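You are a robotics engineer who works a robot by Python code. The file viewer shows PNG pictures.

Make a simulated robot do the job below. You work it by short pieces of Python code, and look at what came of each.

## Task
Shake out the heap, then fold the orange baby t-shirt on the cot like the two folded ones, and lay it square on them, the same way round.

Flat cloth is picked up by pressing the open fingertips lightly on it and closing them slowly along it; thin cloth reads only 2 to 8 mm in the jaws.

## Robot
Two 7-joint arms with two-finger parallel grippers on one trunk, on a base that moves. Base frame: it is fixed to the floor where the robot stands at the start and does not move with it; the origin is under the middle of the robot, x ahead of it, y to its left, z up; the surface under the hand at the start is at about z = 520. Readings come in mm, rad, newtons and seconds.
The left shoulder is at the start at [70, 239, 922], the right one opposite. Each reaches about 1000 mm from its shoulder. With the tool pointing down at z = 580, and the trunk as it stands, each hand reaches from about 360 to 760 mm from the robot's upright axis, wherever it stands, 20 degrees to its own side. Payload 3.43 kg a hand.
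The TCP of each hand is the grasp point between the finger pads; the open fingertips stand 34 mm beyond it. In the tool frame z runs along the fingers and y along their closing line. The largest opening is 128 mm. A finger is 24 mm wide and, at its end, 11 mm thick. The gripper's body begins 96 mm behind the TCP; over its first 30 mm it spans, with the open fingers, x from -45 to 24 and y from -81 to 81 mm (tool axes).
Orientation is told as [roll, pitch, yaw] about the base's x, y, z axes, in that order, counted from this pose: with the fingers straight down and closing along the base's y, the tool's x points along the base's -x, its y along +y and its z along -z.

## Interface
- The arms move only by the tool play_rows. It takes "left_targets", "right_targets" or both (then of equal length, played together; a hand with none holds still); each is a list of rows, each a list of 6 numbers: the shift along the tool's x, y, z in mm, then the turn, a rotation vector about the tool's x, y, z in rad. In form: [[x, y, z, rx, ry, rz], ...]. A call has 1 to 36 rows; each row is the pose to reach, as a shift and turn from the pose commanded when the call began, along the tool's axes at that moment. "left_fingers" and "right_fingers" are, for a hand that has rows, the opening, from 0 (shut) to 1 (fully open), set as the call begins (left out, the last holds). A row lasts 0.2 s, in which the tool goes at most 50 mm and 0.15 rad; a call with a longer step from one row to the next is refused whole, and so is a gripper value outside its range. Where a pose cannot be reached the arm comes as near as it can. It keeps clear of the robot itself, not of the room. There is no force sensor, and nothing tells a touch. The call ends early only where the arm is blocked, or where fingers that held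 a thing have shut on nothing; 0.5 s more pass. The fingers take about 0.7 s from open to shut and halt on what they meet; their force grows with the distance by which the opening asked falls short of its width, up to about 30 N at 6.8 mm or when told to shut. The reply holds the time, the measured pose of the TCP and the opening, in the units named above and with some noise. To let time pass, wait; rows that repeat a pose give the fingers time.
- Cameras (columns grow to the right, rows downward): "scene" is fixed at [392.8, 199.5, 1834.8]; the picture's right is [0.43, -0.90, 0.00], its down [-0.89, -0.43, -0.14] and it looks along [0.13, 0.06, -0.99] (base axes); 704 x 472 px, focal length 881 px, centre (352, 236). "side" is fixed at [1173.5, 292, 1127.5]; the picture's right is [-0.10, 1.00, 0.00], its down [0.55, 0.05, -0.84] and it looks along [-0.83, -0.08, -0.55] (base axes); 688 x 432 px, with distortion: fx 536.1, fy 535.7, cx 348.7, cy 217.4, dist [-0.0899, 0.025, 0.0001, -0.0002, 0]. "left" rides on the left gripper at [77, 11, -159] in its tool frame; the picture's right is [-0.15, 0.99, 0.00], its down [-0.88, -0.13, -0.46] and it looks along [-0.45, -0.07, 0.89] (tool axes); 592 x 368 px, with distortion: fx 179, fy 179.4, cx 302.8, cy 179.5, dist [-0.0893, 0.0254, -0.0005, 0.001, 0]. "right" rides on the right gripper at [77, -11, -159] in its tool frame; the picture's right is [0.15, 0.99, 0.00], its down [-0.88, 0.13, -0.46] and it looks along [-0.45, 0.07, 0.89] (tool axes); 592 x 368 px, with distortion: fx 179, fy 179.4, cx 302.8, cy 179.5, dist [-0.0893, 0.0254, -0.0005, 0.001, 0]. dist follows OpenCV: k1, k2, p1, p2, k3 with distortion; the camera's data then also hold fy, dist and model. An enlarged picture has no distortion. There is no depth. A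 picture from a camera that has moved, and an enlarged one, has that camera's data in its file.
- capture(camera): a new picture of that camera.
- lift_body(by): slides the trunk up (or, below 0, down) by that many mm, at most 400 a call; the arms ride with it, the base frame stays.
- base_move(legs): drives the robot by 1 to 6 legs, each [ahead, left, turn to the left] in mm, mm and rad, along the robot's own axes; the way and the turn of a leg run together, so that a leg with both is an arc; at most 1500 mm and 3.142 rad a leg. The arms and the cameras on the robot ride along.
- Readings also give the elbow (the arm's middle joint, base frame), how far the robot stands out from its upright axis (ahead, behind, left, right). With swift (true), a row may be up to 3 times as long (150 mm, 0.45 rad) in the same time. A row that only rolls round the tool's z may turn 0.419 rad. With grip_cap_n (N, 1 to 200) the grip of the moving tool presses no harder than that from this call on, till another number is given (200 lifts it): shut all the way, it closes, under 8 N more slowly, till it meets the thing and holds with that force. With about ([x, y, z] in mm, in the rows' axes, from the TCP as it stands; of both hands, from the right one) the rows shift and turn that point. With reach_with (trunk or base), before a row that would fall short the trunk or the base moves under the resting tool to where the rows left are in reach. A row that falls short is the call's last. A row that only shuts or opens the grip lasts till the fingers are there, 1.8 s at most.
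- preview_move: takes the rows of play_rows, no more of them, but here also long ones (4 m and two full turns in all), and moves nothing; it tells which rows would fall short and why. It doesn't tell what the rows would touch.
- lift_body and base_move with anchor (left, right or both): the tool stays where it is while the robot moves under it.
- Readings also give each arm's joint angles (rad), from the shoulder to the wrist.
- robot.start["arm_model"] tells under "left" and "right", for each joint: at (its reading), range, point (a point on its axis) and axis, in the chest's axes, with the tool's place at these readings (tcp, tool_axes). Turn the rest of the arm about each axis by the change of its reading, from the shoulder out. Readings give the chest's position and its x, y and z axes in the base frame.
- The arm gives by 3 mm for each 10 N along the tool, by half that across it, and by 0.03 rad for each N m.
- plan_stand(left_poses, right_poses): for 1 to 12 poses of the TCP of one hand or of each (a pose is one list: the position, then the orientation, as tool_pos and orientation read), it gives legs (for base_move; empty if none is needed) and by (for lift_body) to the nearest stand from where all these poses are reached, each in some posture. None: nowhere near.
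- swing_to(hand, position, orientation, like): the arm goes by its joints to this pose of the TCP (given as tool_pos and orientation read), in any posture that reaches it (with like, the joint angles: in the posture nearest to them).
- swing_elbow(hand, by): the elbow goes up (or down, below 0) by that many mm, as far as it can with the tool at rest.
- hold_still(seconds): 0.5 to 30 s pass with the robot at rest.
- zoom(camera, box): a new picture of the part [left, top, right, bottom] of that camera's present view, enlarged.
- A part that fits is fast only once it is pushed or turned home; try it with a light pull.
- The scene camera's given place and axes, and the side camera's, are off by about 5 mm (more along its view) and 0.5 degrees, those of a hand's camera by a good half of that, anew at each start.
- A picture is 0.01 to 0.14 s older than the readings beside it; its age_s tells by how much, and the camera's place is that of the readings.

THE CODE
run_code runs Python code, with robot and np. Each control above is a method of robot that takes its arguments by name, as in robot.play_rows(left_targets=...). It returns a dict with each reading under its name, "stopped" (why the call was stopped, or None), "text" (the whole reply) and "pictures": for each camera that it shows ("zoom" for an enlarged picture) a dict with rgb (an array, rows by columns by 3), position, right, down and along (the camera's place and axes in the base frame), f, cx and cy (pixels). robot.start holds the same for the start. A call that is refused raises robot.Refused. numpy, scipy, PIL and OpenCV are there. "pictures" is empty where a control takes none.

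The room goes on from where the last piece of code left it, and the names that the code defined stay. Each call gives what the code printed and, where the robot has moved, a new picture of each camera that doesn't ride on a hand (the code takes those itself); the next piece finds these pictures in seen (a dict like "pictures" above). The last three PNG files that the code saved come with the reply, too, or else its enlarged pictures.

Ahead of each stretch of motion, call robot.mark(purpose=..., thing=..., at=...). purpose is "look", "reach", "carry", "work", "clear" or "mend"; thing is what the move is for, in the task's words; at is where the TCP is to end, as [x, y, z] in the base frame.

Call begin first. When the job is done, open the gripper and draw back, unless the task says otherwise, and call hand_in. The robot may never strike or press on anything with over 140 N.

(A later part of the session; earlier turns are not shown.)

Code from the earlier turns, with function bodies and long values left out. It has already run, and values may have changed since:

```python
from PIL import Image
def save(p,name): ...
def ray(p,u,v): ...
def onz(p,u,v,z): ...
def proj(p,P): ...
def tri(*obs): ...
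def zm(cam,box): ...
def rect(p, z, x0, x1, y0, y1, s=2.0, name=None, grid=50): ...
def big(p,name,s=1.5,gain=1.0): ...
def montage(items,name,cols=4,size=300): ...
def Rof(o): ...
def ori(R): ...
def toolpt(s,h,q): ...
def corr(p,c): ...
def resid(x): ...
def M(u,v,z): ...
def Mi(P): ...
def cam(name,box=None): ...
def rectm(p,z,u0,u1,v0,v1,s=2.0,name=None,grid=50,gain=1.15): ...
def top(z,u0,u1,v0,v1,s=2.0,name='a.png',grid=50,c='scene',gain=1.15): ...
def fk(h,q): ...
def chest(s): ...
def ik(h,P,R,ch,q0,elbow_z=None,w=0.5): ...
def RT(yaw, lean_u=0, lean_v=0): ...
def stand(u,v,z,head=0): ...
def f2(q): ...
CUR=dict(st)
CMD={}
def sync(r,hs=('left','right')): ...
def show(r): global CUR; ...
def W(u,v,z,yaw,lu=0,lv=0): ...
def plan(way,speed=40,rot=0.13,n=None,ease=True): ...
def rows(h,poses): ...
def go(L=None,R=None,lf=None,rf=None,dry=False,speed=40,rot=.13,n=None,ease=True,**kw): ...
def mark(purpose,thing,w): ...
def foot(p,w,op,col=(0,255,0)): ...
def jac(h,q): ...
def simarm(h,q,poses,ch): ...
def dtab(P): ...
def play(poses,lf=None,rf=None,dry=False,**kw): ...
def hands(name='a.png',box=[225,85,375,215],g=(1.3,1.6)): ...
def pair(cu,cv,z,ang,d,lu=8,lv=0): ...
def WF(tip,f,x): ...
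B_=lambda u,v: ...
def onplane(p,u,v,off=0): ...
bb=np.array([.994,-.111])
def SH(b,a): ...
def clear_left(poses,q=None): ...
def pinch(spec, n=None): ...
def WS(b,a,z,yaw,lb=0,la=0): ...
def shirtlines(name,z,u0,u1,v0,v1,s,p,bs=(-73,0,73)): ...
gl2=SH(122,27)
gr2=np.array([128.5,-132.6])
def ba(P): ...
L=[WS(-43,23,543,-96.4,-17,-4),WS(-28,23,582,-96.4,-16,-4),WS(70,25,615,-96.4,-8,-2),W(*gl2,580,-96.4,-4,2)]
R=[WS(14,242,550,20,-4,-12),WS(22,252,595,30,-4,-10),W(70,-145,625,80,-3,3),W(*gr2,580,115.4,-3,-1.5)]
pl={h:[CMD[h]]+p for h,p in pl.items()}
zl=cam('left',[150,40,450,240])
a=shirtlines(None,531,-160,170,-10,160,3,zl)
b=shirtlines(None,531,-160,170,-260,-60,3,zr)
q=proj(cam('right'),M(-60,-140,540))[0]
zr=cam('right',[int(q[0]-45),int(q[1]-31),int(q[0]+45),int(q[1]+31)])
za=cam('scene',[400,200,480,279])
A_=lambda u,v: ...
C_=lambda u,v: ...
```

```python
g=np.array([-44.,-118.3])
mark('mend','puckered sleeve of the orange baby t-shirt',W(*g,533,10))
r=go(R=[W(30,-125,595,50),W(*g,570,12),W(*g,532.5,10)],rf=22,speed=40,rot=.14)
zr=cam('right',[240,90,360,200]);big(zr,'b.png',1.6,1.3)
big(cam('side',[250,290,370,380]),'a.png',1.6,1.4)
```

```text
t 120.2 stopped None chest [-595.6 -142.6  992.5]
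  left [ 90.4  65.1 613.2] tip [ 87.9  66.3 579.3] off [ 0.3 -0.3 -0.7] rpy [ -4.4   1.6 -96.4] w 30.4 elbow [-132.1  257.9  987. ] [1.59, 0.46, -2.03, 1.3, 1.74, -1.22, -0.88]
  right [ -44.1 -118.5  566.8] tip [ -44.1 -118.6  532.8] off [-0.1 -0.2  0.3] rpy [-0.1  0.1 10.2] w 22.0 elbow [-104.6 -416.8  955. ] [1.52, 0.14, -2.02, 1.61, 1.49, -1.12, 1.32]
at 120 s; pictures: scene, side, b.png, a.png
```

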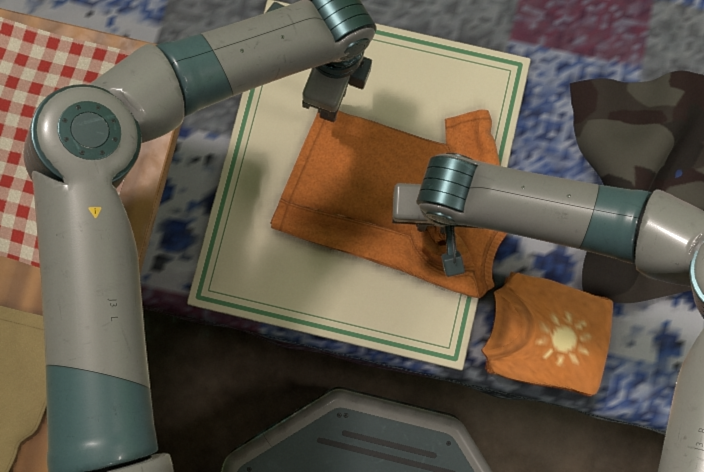

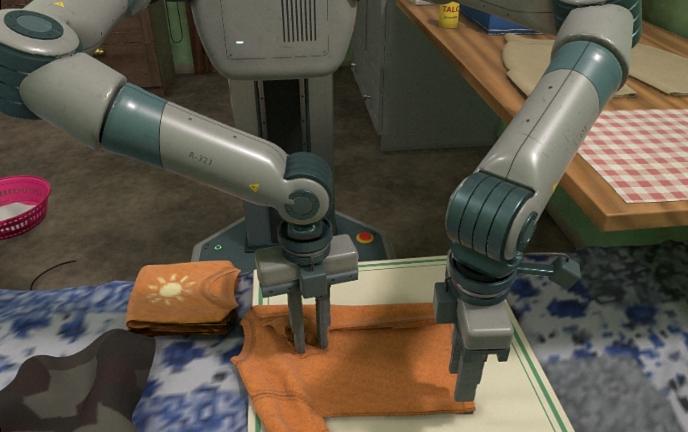

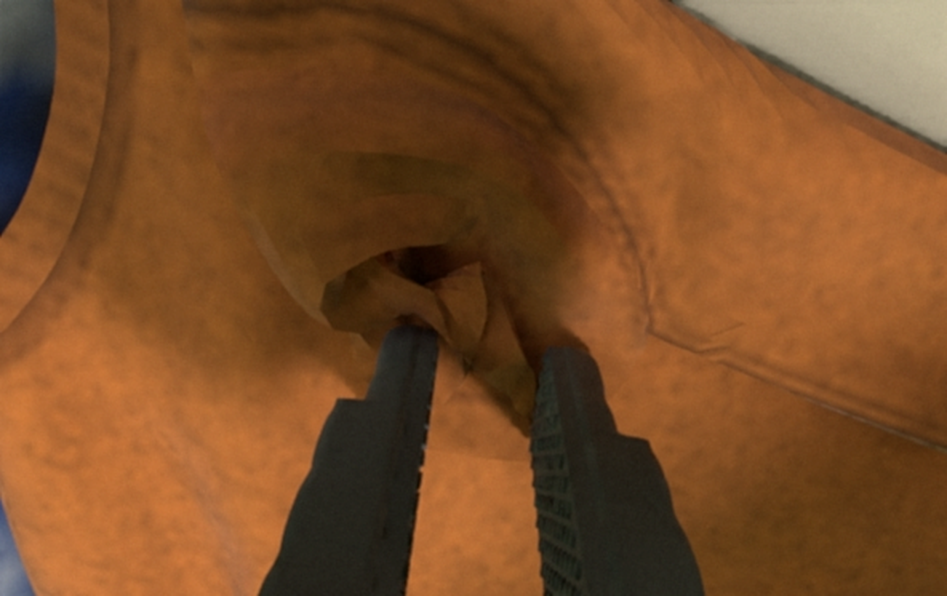

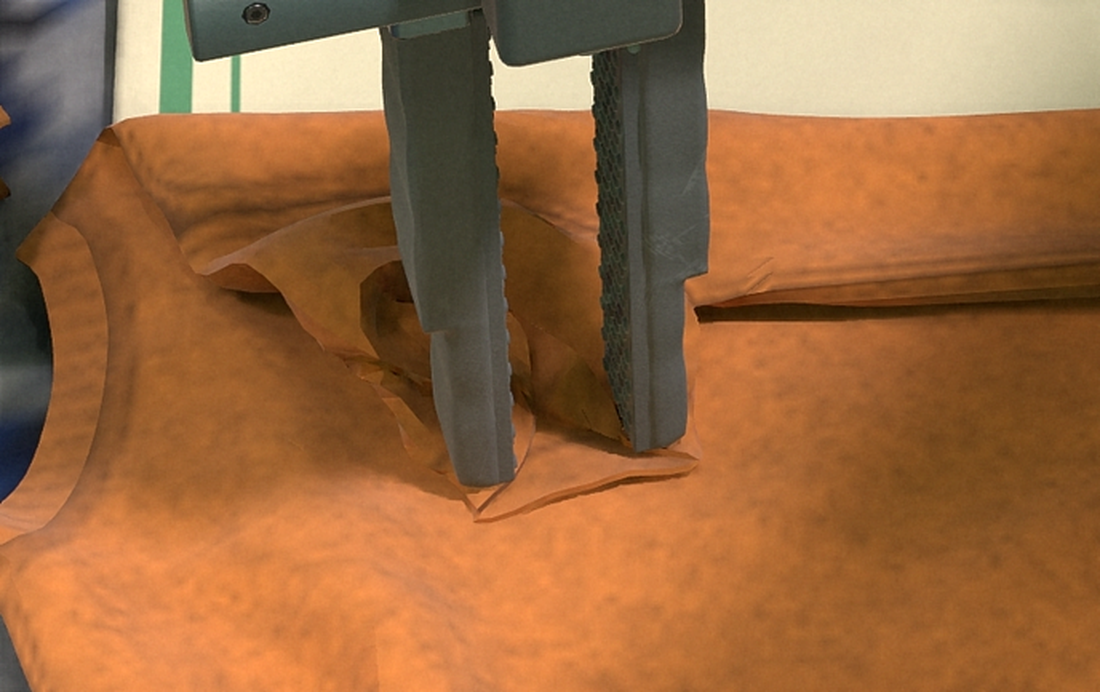

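```python
r=play({'right':[W(*g,529.8,10)]})
r=play({'right':[W(*g,529.8,10)]},rf=50,grip_cap_n=7)
zr=cam('right',[240,90,360,200]);big(zr,'b.png',1.6,1.5)
big(cam('side',[250,290,370,380]),'a.png',1.6,1.4)
```

```text
t 120.8 stopped None chest [-595.8 -142.6  992.6]
  left [ 90.3  65.  613.3] tip [ 87.8  66.3 579.4] off [ 0.2 -0.4 -0.6] rpy [ -4.4   1.6 -96.4] w 30.4 elbow [-132.1  257.9  987. ] [1.59, 0.46, -2.03, 1.3, 1.74, -1.22, -0.88]
  right [ -44.3 -118.5  566.1] tip [ -44.2 -118.6  532.1] off [-0.3 -0.2  2.3] rpy [-0.1  0.  10.2] w 22.0 elbow [-104.6 -416.8  954. ] [1.51, 0.14, -2.02, 1.61, 1.48, -1.12, 1.32]
t 121.3 stopped None chest [-595.7 -142.6  992.5]
  left [ 90.4  65.  613.1] tip [ 87.9  66.2 579.2] off [ 0.3 -0.4 -0.8] rpy [ -4.4   1.6 -96.4] w 30.4 elbow [-131.1  257.7  987. ] [1.59, 0.46, -2.03, 1.3, 1.74, -1.22, -0.88]
  right [ -44.  -118.3  565.5] tip [ -44.1 -118.4  531.5] off [-0.  -0.   1.7] rpy [-0.1  0.1 10. ] w 49.8 elbow [-104.6 -416.8  954. ] [1.51, 0.14, -2.02, 1.6, 1.48, -1.12, 1.32]
at 121 s; pictures: scene, side, b.png, a.png
```

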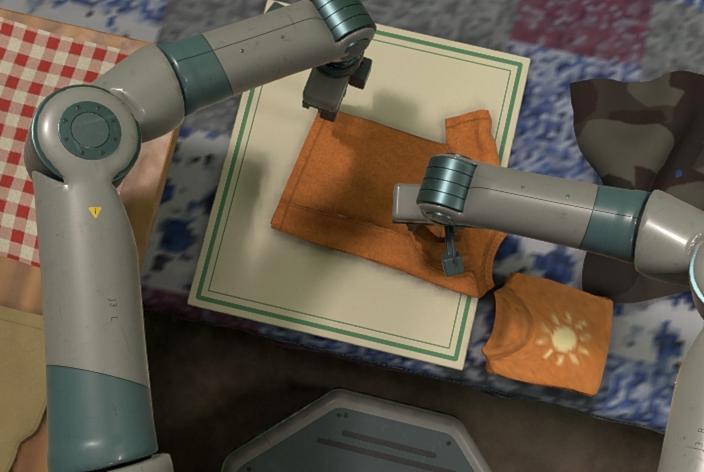

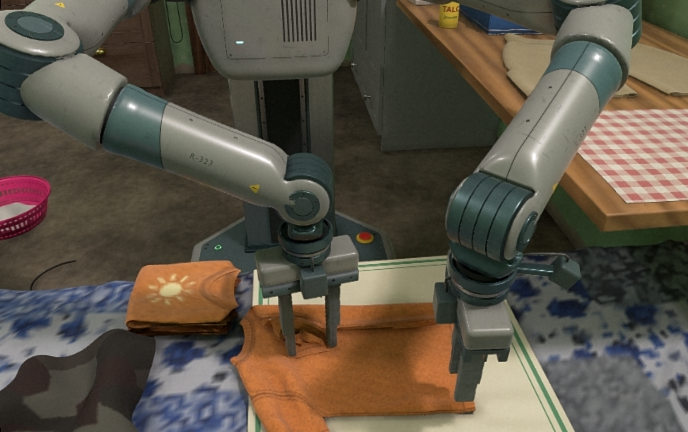

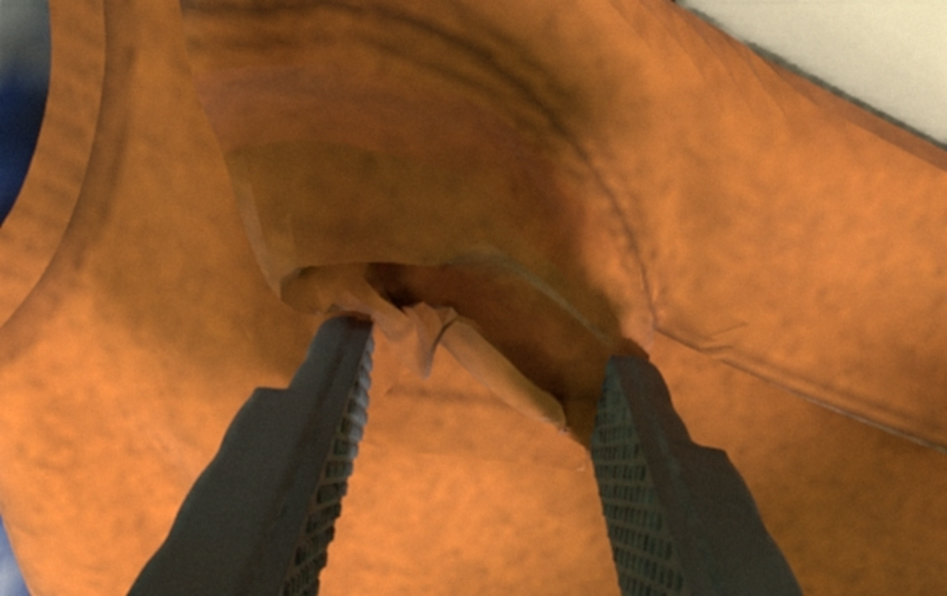

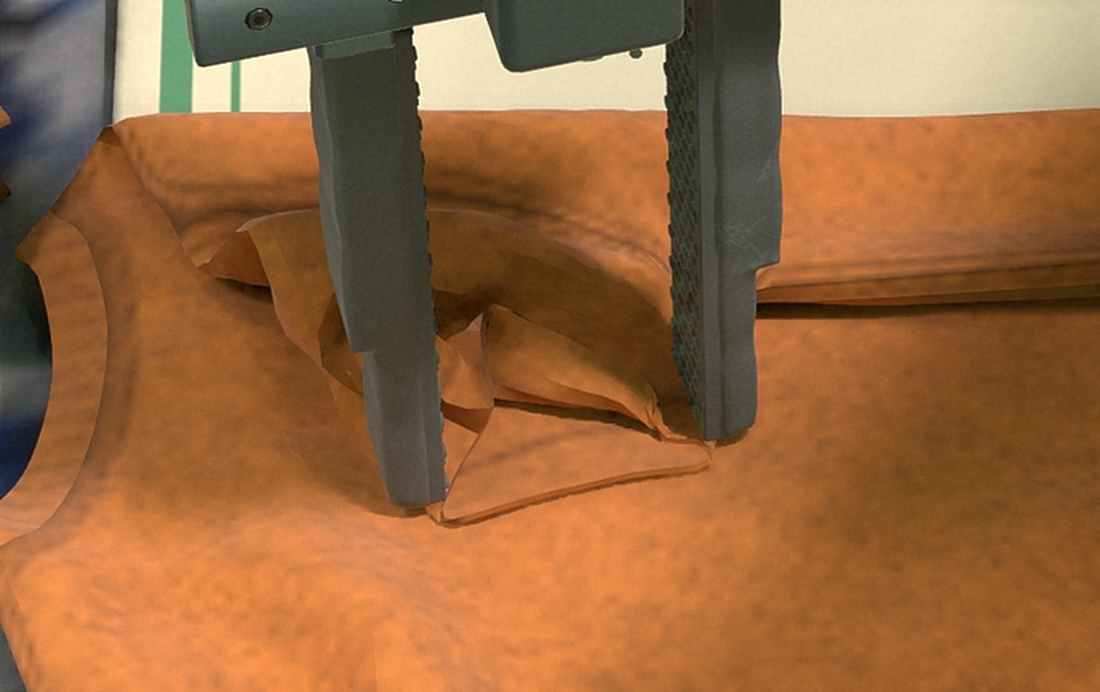

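```python
R=[W(*g,560,12),W(45,-125,600,65,-2,-1),W(*gr2,565,115.4,-3,-1.5)]
mark('reach','far side of the orange baby t-shirt',W(*gr2,528,115))
r=go(R=R,speed=42,rot=.14,grip_cap_n=200)
za=cam('scene',[400,200,480,279]);big(za,'a.png',1.4,1.5)
q=proj(cam('right'),M(-60,-140,540))[0]
zr=cam('right',[int(q[0]-45),int(q[1]-31),int(q[0]+45),int(q[1]+31)]);big(zr,'b.png',1.6,1.7)
```

```text
t 125.6 stopped None chest [-595.1 -142.4  991.5]
  left [ 90.5  65.1 613.2] tip [ 88.   66.3 579.3] off [ 0.4 -0.4 -0.7] rpy [ -4.4   1.6 -96.4] w 30.4 elbow [-132.1  257.9  987. ] [1.6, 0.46, -2.03, 1.31, 1.74, -1.22, -0.88]
  right [ 130.3 -131.4  599.2] tip [ 128.6 -132.4  565.3] off [0.  0.3 0.3] rpy [  3.3   0.2 115.5] w 50.2 elbow [-108.4 -339.3  928. ] [1.44, -0.03, -1.84, 0.78, 1.68, -1.35, -1.2]
at 126 s; pictures: scene, side, a.png, b.png
```

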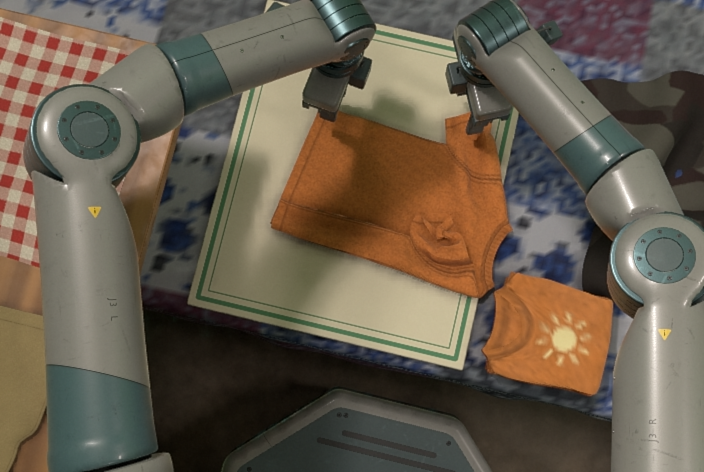

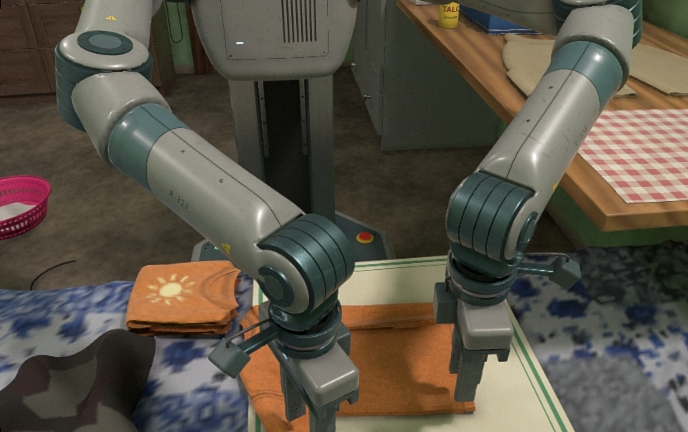

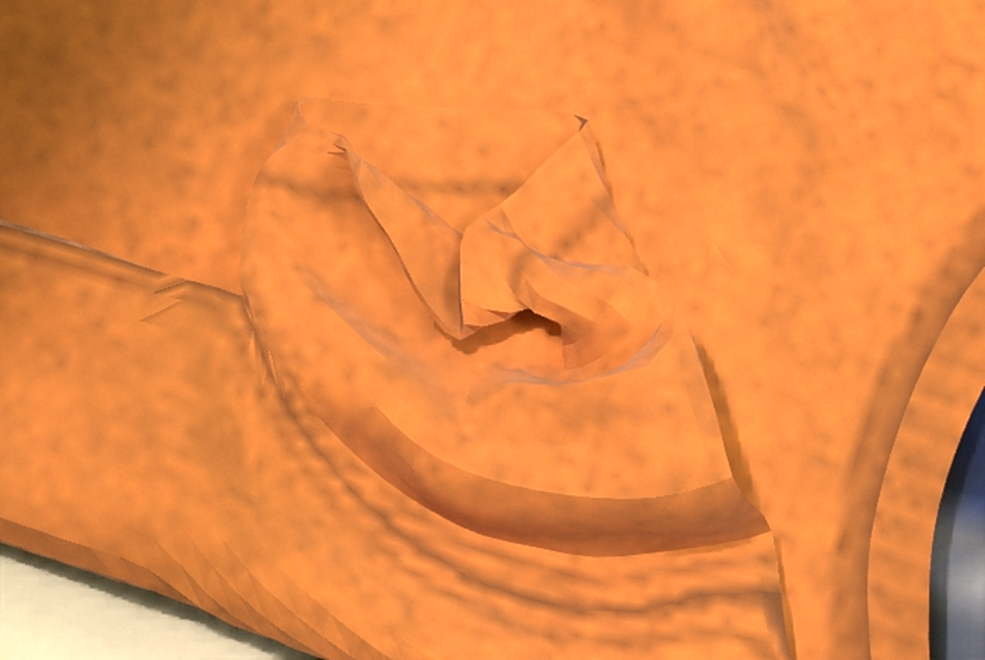

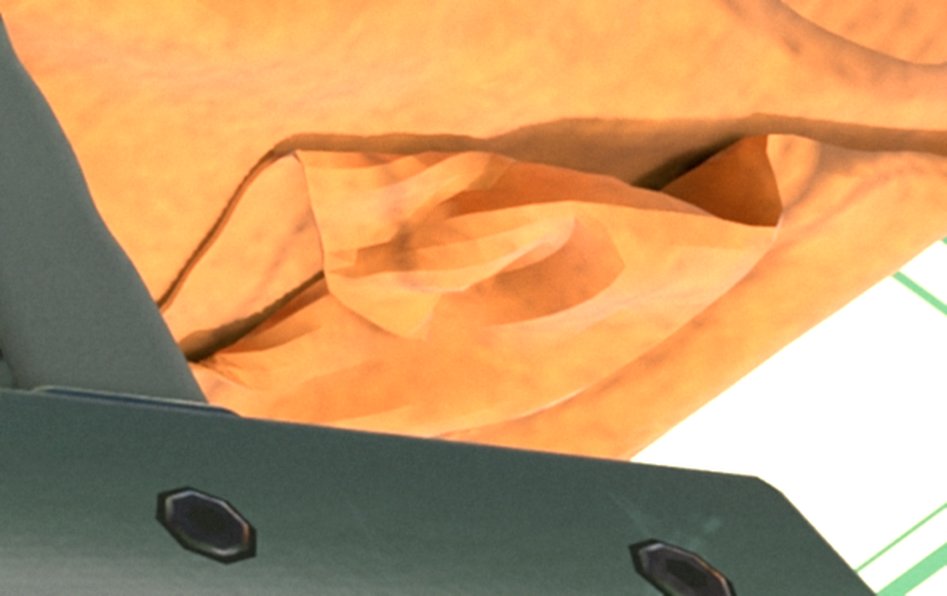

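```python
gl2=SH(123,25);gr2=np.array([128.,-133.5])
r=go(L=[W(*gl2,527.6,-96.4,-4,.5)],R=[W(*gr2,526.8,115.4,-3.6,-1.7)],lf=30,rf=30,n=5)
hands('a.png',box=[235,95,365,205],g=(1.4,1.4))
```

```text
t 127.2 stopped None chest [-595.9 -142.5  991.6]
  left [ 91.5  67.7 563. ] tip [ 89.1  68.  529.1] off [ 0.1 -0.5  1.5] rpy [ -4.    0.  -96.4] w 30.4 elbow [-132.7  255.   952. ] [1.5, 0.45, -2.02, 1.24, 1.72, -1.15, -0.92]
  right [ 130.7 -132.   562.6] tip [ 128.7 -133.   528.7] off [0.6 0.5 1.9] rpy [  3.8   0.1 115.5] w 30.0 elbow [-114.9 -321.5  905. ] [1.39, -0.07, -1.87, 0.67, 1.7, -1.31, -1.27]
at 127 s; pictures: scene, side, a.png
```

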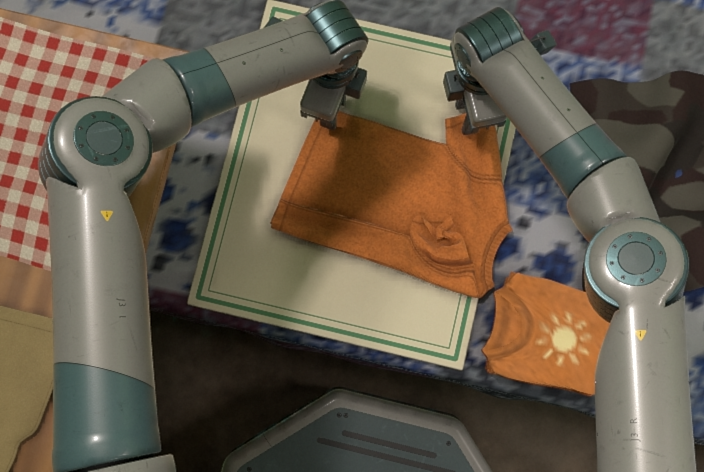

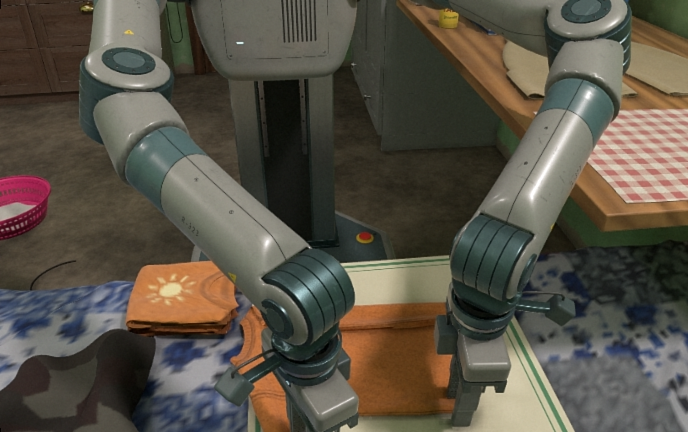

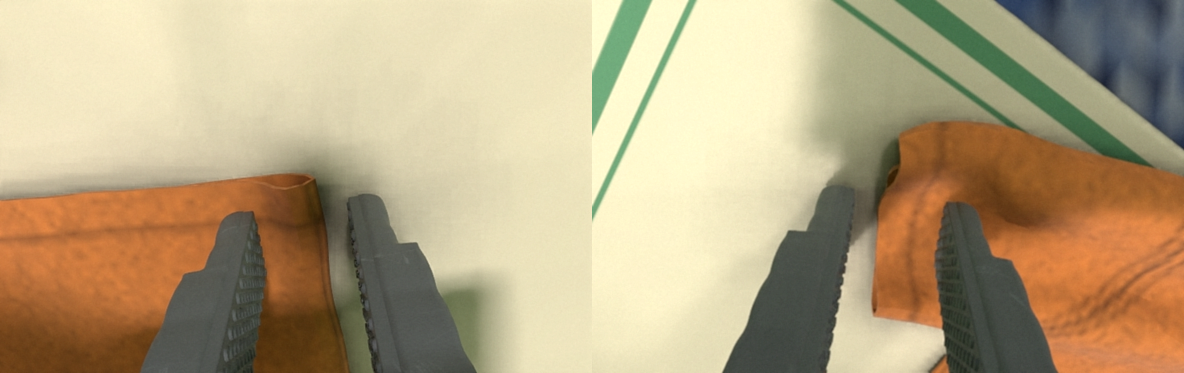

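```python
ax=np.array([.903,.429])
r=pinch({'left':([*(-13*bb),.3],26),'right':([*(-12*ax),.3],26)})
hands('a.png',box=[235,95,365,205],g=(1.4,1.4))
```

```text
t 129.9 stopped None chest [-595.8 -142.6  990.2]
  left [ 79.2  69.2 563.3] tip [ 77.   69.4 529.4] off [ 0.8 -0.4  1.5] rpy [ -3.8  -0.1 -96.4] w 3.8 elbow [-135.6  264.8  957. ] [1.52, 0.48, -2.04, 1.31, 1.71, -1.13, -0.88]
  right [ 120.2 -137.5  562.9] tip [ 118.1 -138.4  529. ] off [0.9 0.1 1.9] rpy [  3.9  -0.2 115.5] w 3.0 elbow [-111.2 -342.7  908. ] [1.4, -0.02, -1.87, 0.78, 1.69, -1.3, -1.21]
at 130 s; pictures: scene, side, a.png
```

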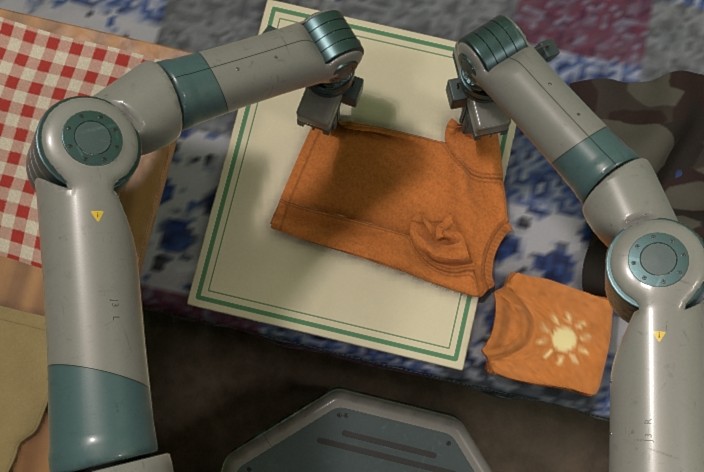

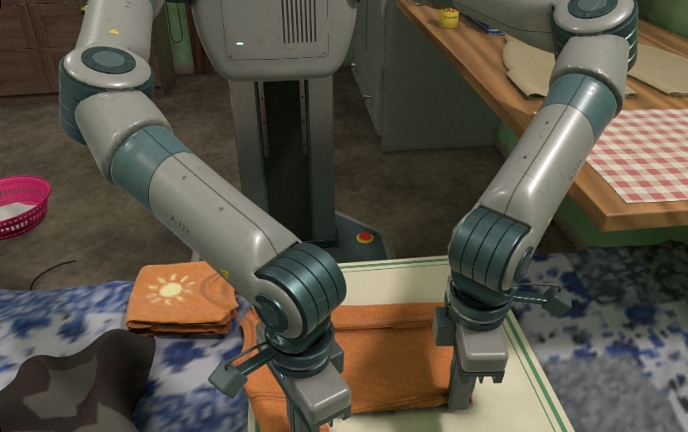

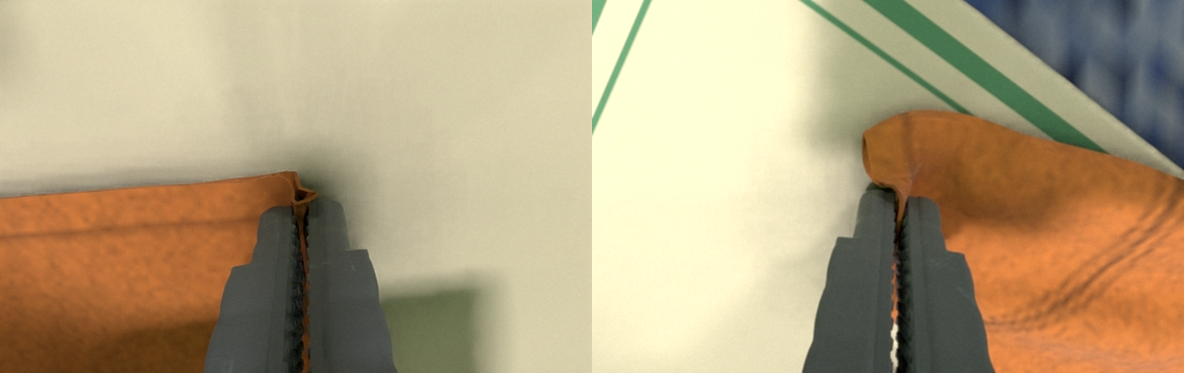

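```python
L=[WS(107,25,544,-96.4,-3,-1),WS(92,25,555,-96.4,2,-2),WS(75,25,560,-96.4,8,-3),WS(55,25,554,-96.4,16,-3),WS(43,25,540,-96.4,22,-3)]
R=[WS(163,227,562,112,-3,1),WS(122,227,597,100,-1,1),WS(73,227,609,85,3,1),WS(22,227,592,68,8,3),WS(-14,227,555,54,12,6)]
mark('work','fold the far side of the orange baby t-shirt',R[-1])
r=go(L=L,R=R,lf=0,rf=0,grip_cap_n=200,speed=22,rot=.12)
za=cam('scene',[220,80,540,360]);shirtlines('a.png',533,-220,170,-260,160,2.4,za)
big(cam('side',[220,270,500,432]),'b.png',1.8,1.4)
hands('c.png',box=[190,50,410,230],g=(1.4,1.4))
```

```text
table clearance {'elbow': 65, 'fore': 24, 'hand': 31} [1.57, 0.69, -2.17, 1.98, 0.85, -1.01, -0.07]
t 133.5 stopped None chest [-595.9 -142.2  993. ]
  left [ -3.4  76.8 571.6] tip [  9.4  77.  540.1] off [-0.  -0.3  0.1] rpy [ 21.9   2.8 -95.8] w 2.3 elbow [-180.7  346.   976. ] [1.57, 0.69, -2.17, 1.99, 0.84, -1.0, -0.06]
  right [ -76.3 -113.2  588.2] tip [ -69.6 -117.5  555.1] off [-0.  -0.4  0.1] rpy [-13.4  -0.7  54. ] w 2.7 elbow [-102.2 -386.6  971. ] [1.55, 0.07, -2.04, 1.8, 1.26, -1.29, 0.88]
at 134 s; pictures: scene, side, a.png, b.png, c.png
```

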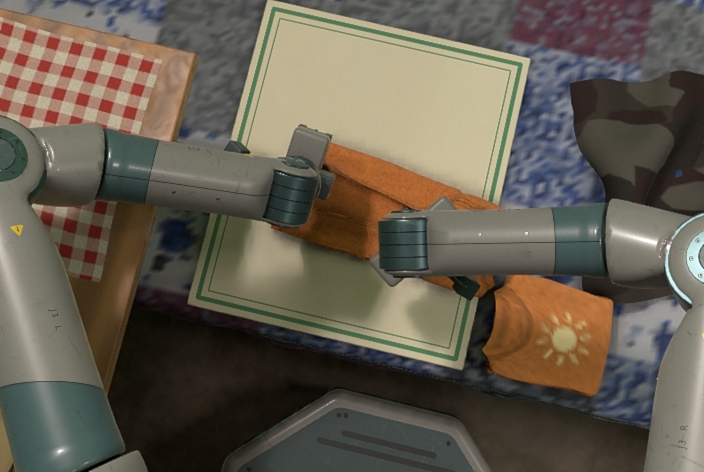

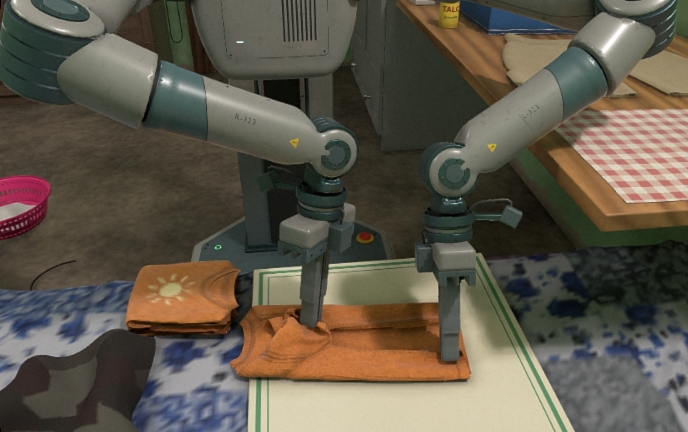

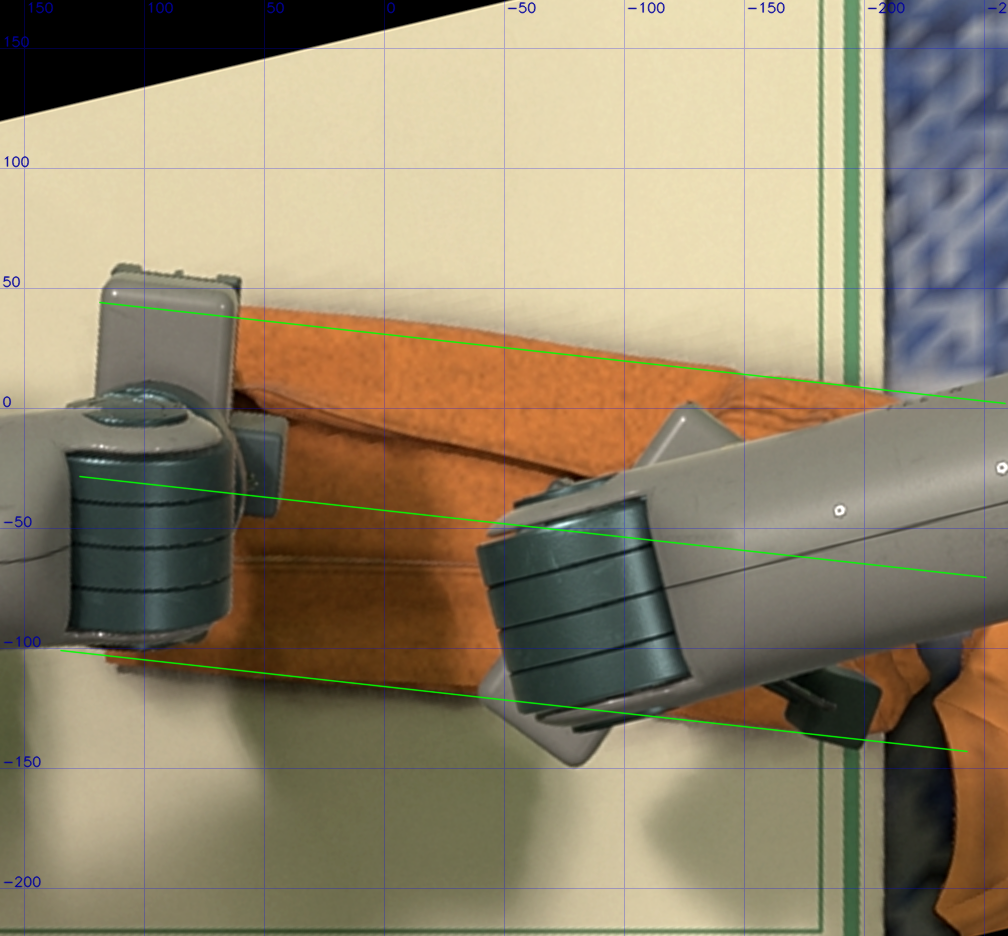

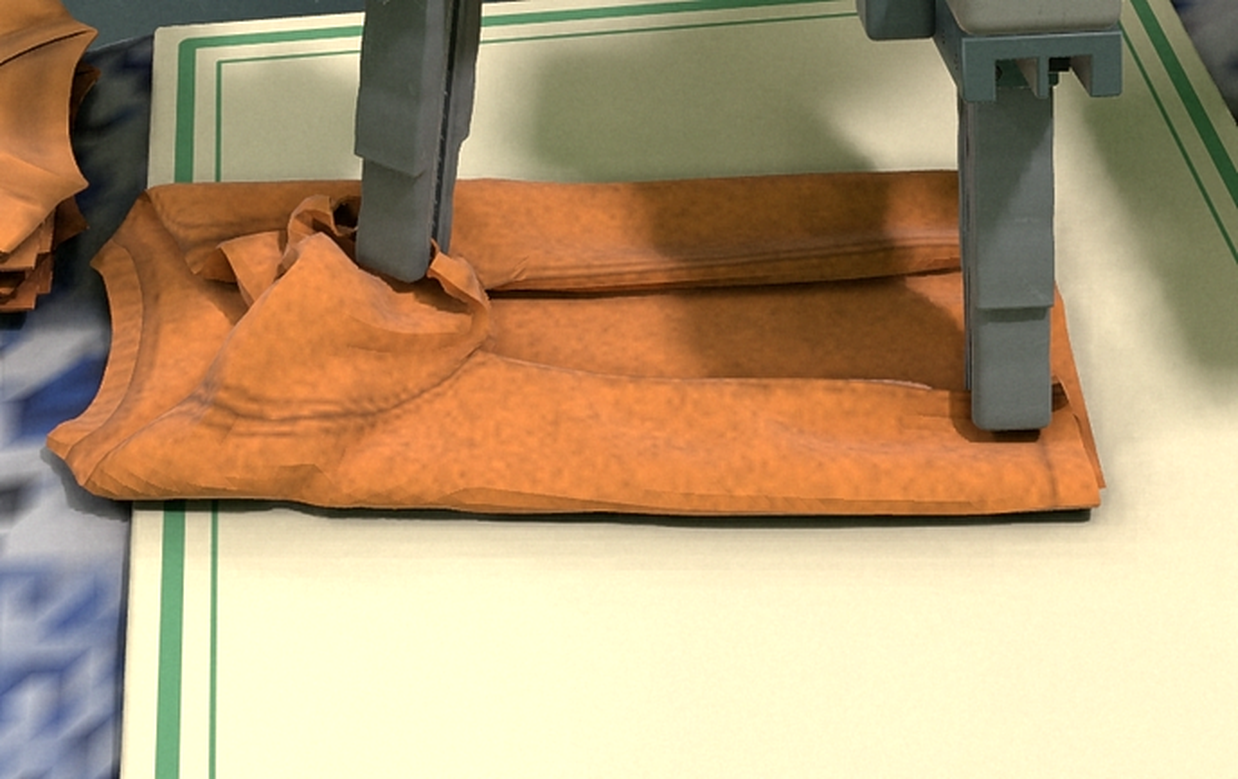

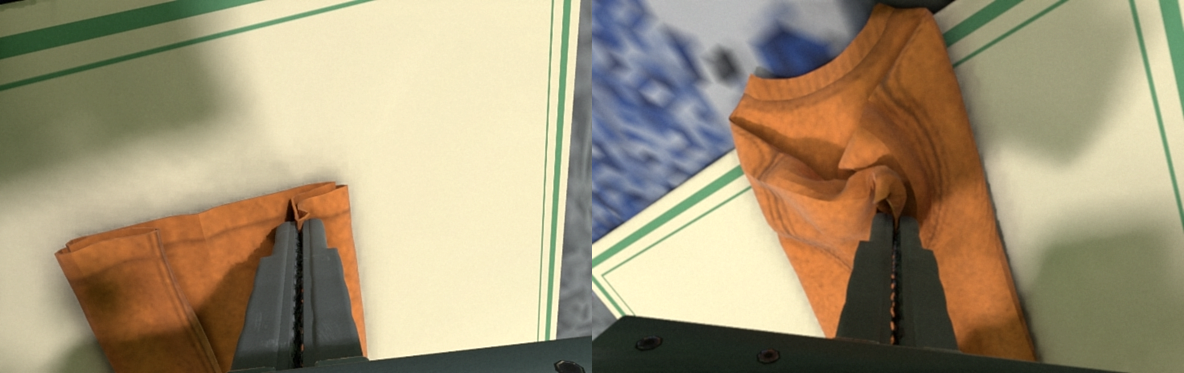

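```python
r=go(L=[WS(37,25,539,-96.4,22,-3)],R=[WS(-19,225,552,53,18,10)],n=3)
L=[WS(34,25,545,-96.4,22,-3),WS(22,25,580,-100,16,-2),WS(50,22,600,-150,0,-2),WS(54,16,585,-186.4,-8,0)]
R=[WS(-23,223,558,53,19,11),WS(-36,215,595,48,16,9),WS(-52,110,615,20,12,3),WS(-54,14,585,-6.4,8,0)]
pl=plan({'left':L,'right':R},speed=42,rot=.14)
pl={h:[CMD[h]]+p for h,p in pl.items()}
play(pl,dry=True);
```

```text
table clearance {'elbow': 82, 'fore': 24, 'hand': 31} [1.57, 0.69, -2.18, 1.99, 0.83, -1.01, -0.05]
t 135.0 stopped None chest [-596.1 -142.   993. ]
  left [ -9.4  77.8 570.5] tip [  3.3  77.9 539. ] off [-0.1  0.   0. ] rpy [ 21.9   2.7 -95.9] w 2.3 elbow [-182.3  348.4  974. ] [1.57, 0.7, -2.18, 2.0, 0.83, -1.01, -0.05]
  right [ -84.4 -107.7  584.3] tip [ -74.6 -114.5  552.5] off [-0.3 -0.1  0.5] rpy [-20.5  -0.7  53. ] w 2.7 elbow [-103.3 -353.6  969. ] [1.55, -0.0, -2.08, 1.81, 1.19, -1.38, 1.01]
table clearance {'elbow': 81, 'fore': 23, 'hand': 28} [1.68, 0.54, -2.16, 1.51, 1.82, -1.15, -2.39]
preview 17 rows: every row is in reach
at 135 s; pictures: scene, side
```

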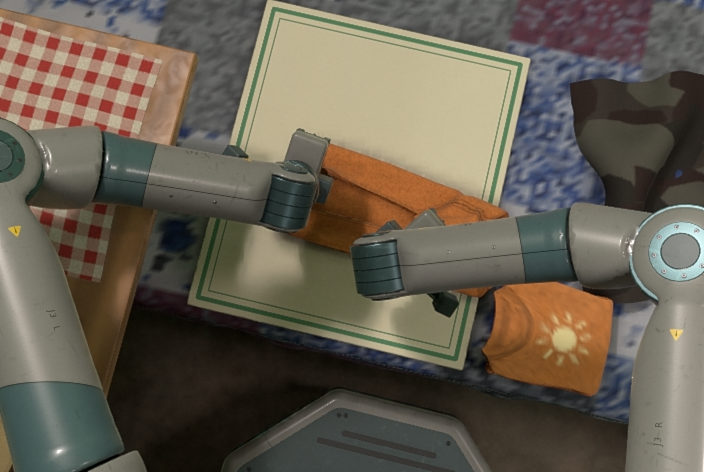

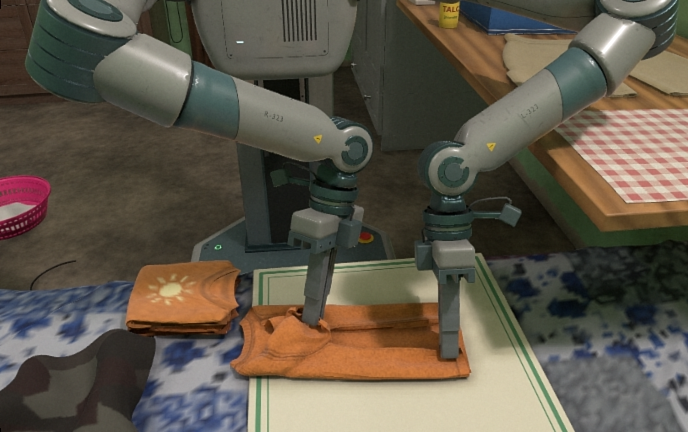

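```python
from scipy.spatial import cKDTree
def handpts(h,P,R,pts):
    body=np.array([[x,y,z] for x in np.linspace(-30,26,4) for y in np.linspace(-81,81,11) for z in(-96,-120,-145)]+[[-45,y,z] for y in(-18,0,18) for z in(-100,-135)]+[[x,y,z] for x in(-12,12) for y in(-35,0,35) for z in(-90,-40,0,34)])
    cy=11 if h=='left' else -11
    camb=np.array([[x,cy+y,z] for x in(58,102) for y in(-18,18) for z in(-150,-195)])
    sph=[(p,0) for p in np.vstack([body,camb])@R.T+P]
    sph+=[(P+R@np.array([0,0,z]),r) for z,r in((-170,42),(-205,42),(-236,58))]
    sph+=[(p,42) for p in np.linspace(pts[3],pts[5],8)]
    return np.array([s[0] for s in sph]),np.array([s[1] for s in sph])
def apart(pl):
    n=len(list(pl.values())[0]);ps={h:pl.get(h,[CMD[h]]*n) for h in('left','right')}
    o={h:simarm(h,CUR[h+'_joint angles'],ps[h],chest(CUR)) for h in ps};out=[]
    for i in range(n):
        a,ra=handpts('left',*ps['left'][i],o['left'][i][1]);b,rb=handpts('right',*ps['right'][i],o['right'][i][1])
        out.append(round(float((np.linalg.norm(a[:,None]-b[None],axis=2)-ra[:,None]-rb[None]).min())))
    return out
ap=apart(pl);print(ap)
assert min(ap)>15
mark('reach','hem of the orange baby t-shirt',WS(-54,10,528,-6.4))
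r=play(pl,lf=32,rf=32)
za=cam('scene',[220,80,540,360]);shirtlines('a.png',533,-220,170,-260,160,2.4,za)
big(cam('side',[220,270,500,432]),'b.png',1.8,1.4)
zl=cam('left',[150,40,450,240]);zr=cam('right',[150,40,480,240])
a=shirtlines(None,533,-140,90,0,160,4,zl);b=shirtlines(None,533,-140,90,0,160,4,zr)
Image.fromarray(np.hstack([a,b])).save('c.png')
```

```text
[30, 26, 33, 37, 39, 41, 43, 45, 49, 52, 55, 56, 52, 46, 41, 38, 36]
table clearance {'elbow': 81, 'fore': 23, 'hand': 28} [1.68, 0.54, -2.16, 1.51, 1.82, -1.15, -2.39]
t 139.8 stopped None chest [-595.8 -141.6  991.9]
  left [ 26.1  84.  618.1] tip [ 21.4  84.5 584.4] off [ 0.  -0.6 -0.6] rpy [ -0.1  -8.1 173.7] w 32.3 elbow [-151.9  299.  1007. ] [1.65, 0.56, -2.09, 1.53, 1.77, -1.2, -2.37]
  right [-91.1  99.5 618.6] tip [-86.3  98.9 584.9] off [-0.7 -0.1 -0.1] rpy [-0.1 -8.2 -6.2] w 31.5 elbow [-135.6 -227.1  930. ] [1.44, -0.3, -1.8, 1.33, 1.34, -1.38, 1.79]
at 140 s; pictures: scene, side, a.png, b.png, c.png
```

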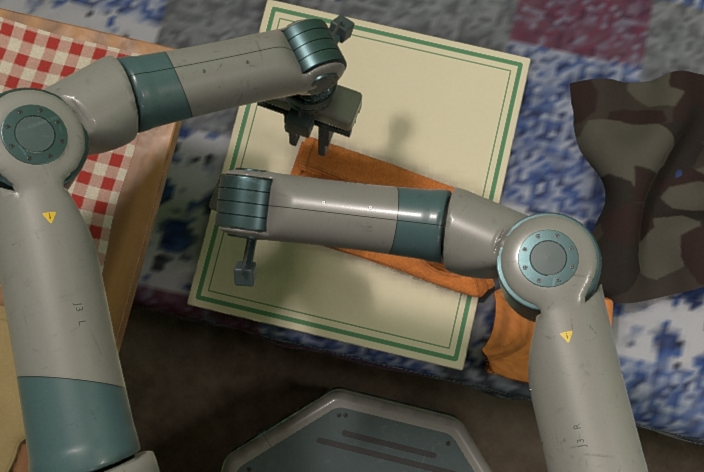

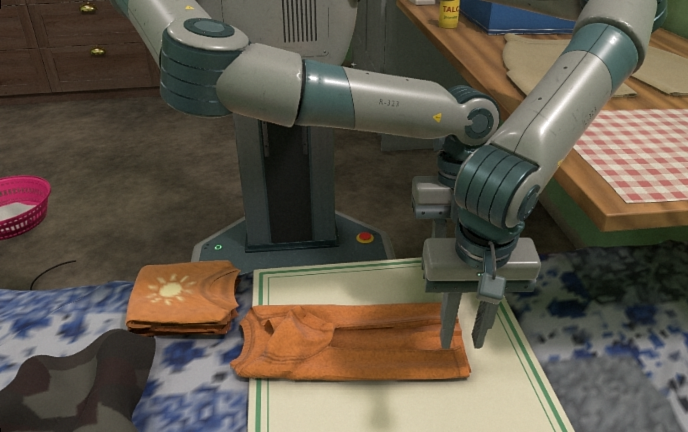

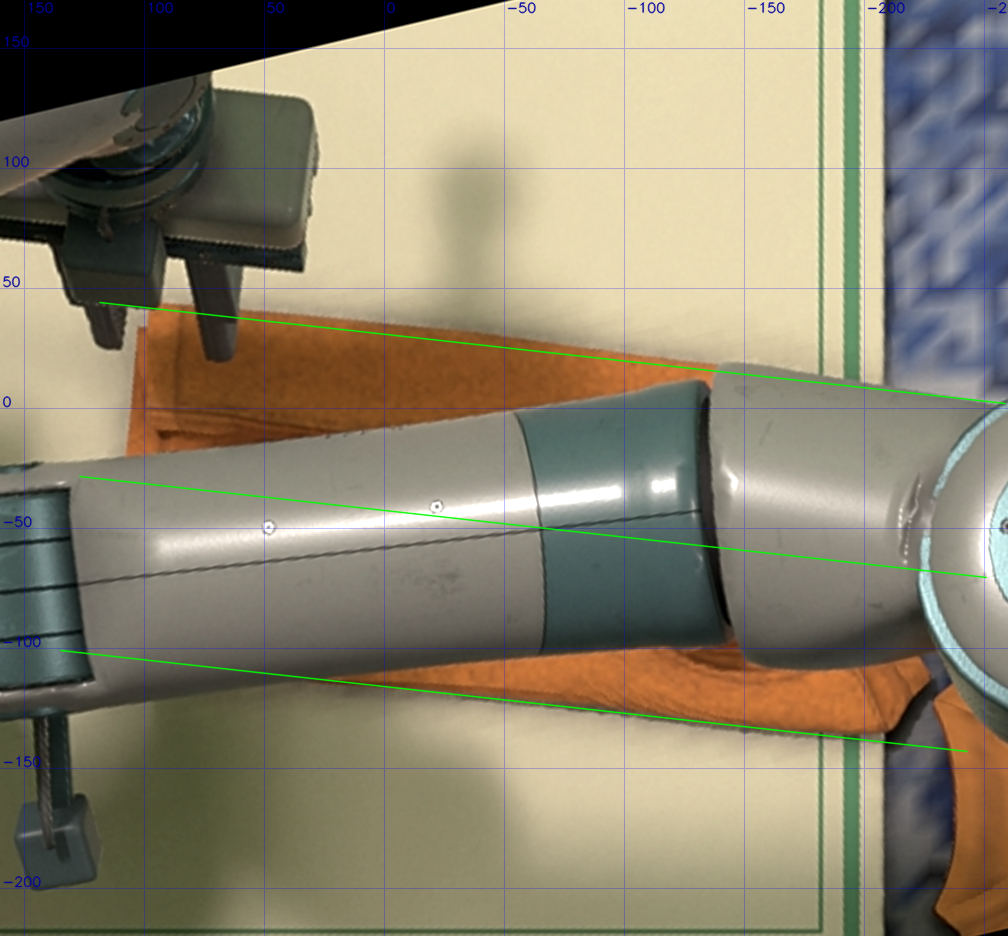

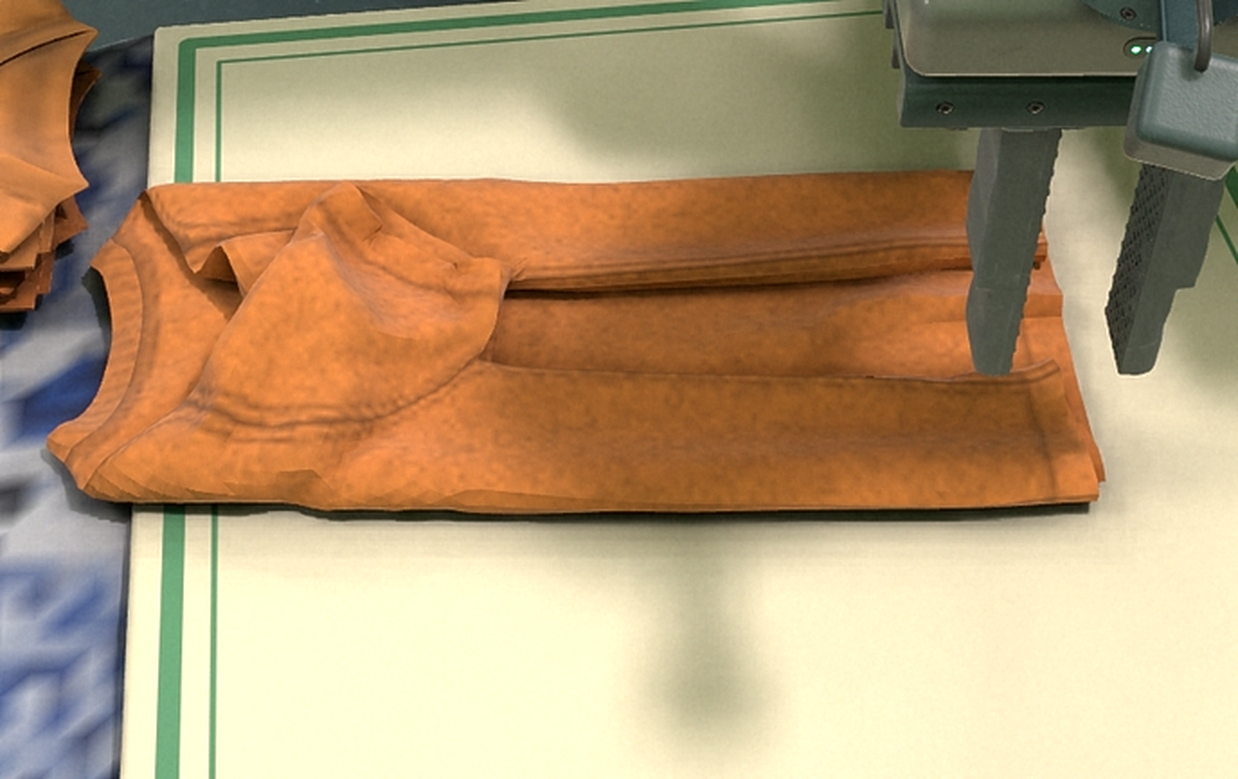

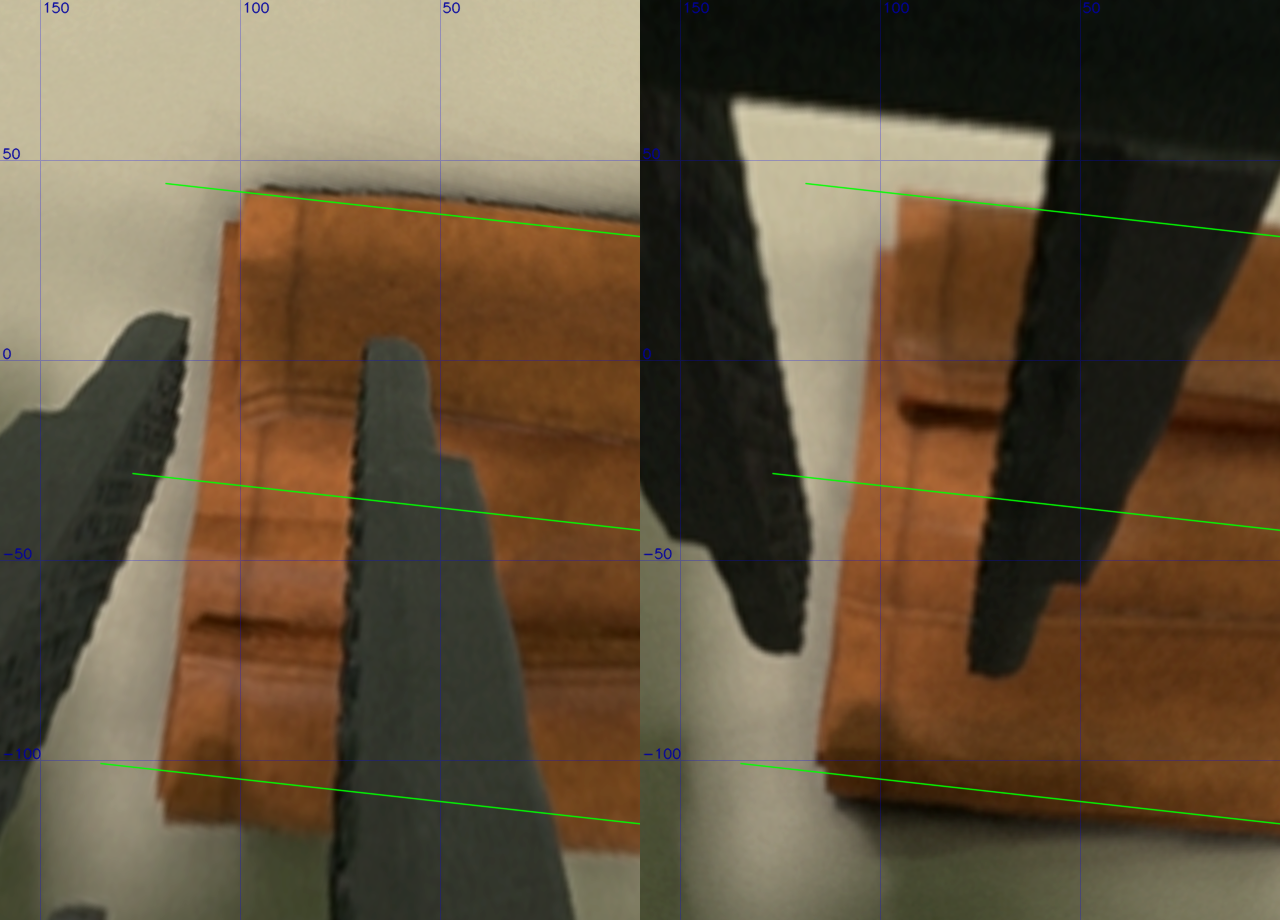

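```python
L=[WS(54,10,550,-186.4,-8,3),WS(54,9,528.8,-186.4,-8,5)];R=[WS(-54,10,550,-6.4,8,3),WS(-54,9,528.3,-6.4,8,5)]
pl=plan({'left':L,'right':R},n=6);print(apart(pl))
r=play(pl,lf=36,rf=36)
hands('a.png',box=[235,95,365,205],g=(1.5,1.5))
big(cam('side',[410,310,510,400]),'b.png',1.5,1.4)
```

```text
[33, 33, 32, 32, 31, 31]
table clearance {'elbow': 71, 'fore': 17, 'hand': 31} [1.53, 0.59, -2.07, 1.43, 1.79, -1.1, -2.49]
t 141.6 stopped None chest [-596.6 -141.8  992.8]
  left [ 27.2  94.2 564.8] tip [ 22.3  91.7 531.2] off [ 0.  -0.3  2.5] rpy [  5.1  -7.8 173. ] w 36.5 elbow [-157.9  309.4  967. ] [1.54, 0.59, -2.08, 1.45, 1.78, -1.1, -2.48]
  right [-89.6 107.2 564.5] tip [-85.1 103.7 531. ] off [-0.  -0.3  2.7] rpy [-5.  -8.1 -6.3] w 35.3 elbow [-157.7 -191.7  899. ] [1.35, -0.39, -1.88, 1.13, 1.34, -1.38, 1.71]
at 142 s; pictures: scene, side, a.png, b.png
```

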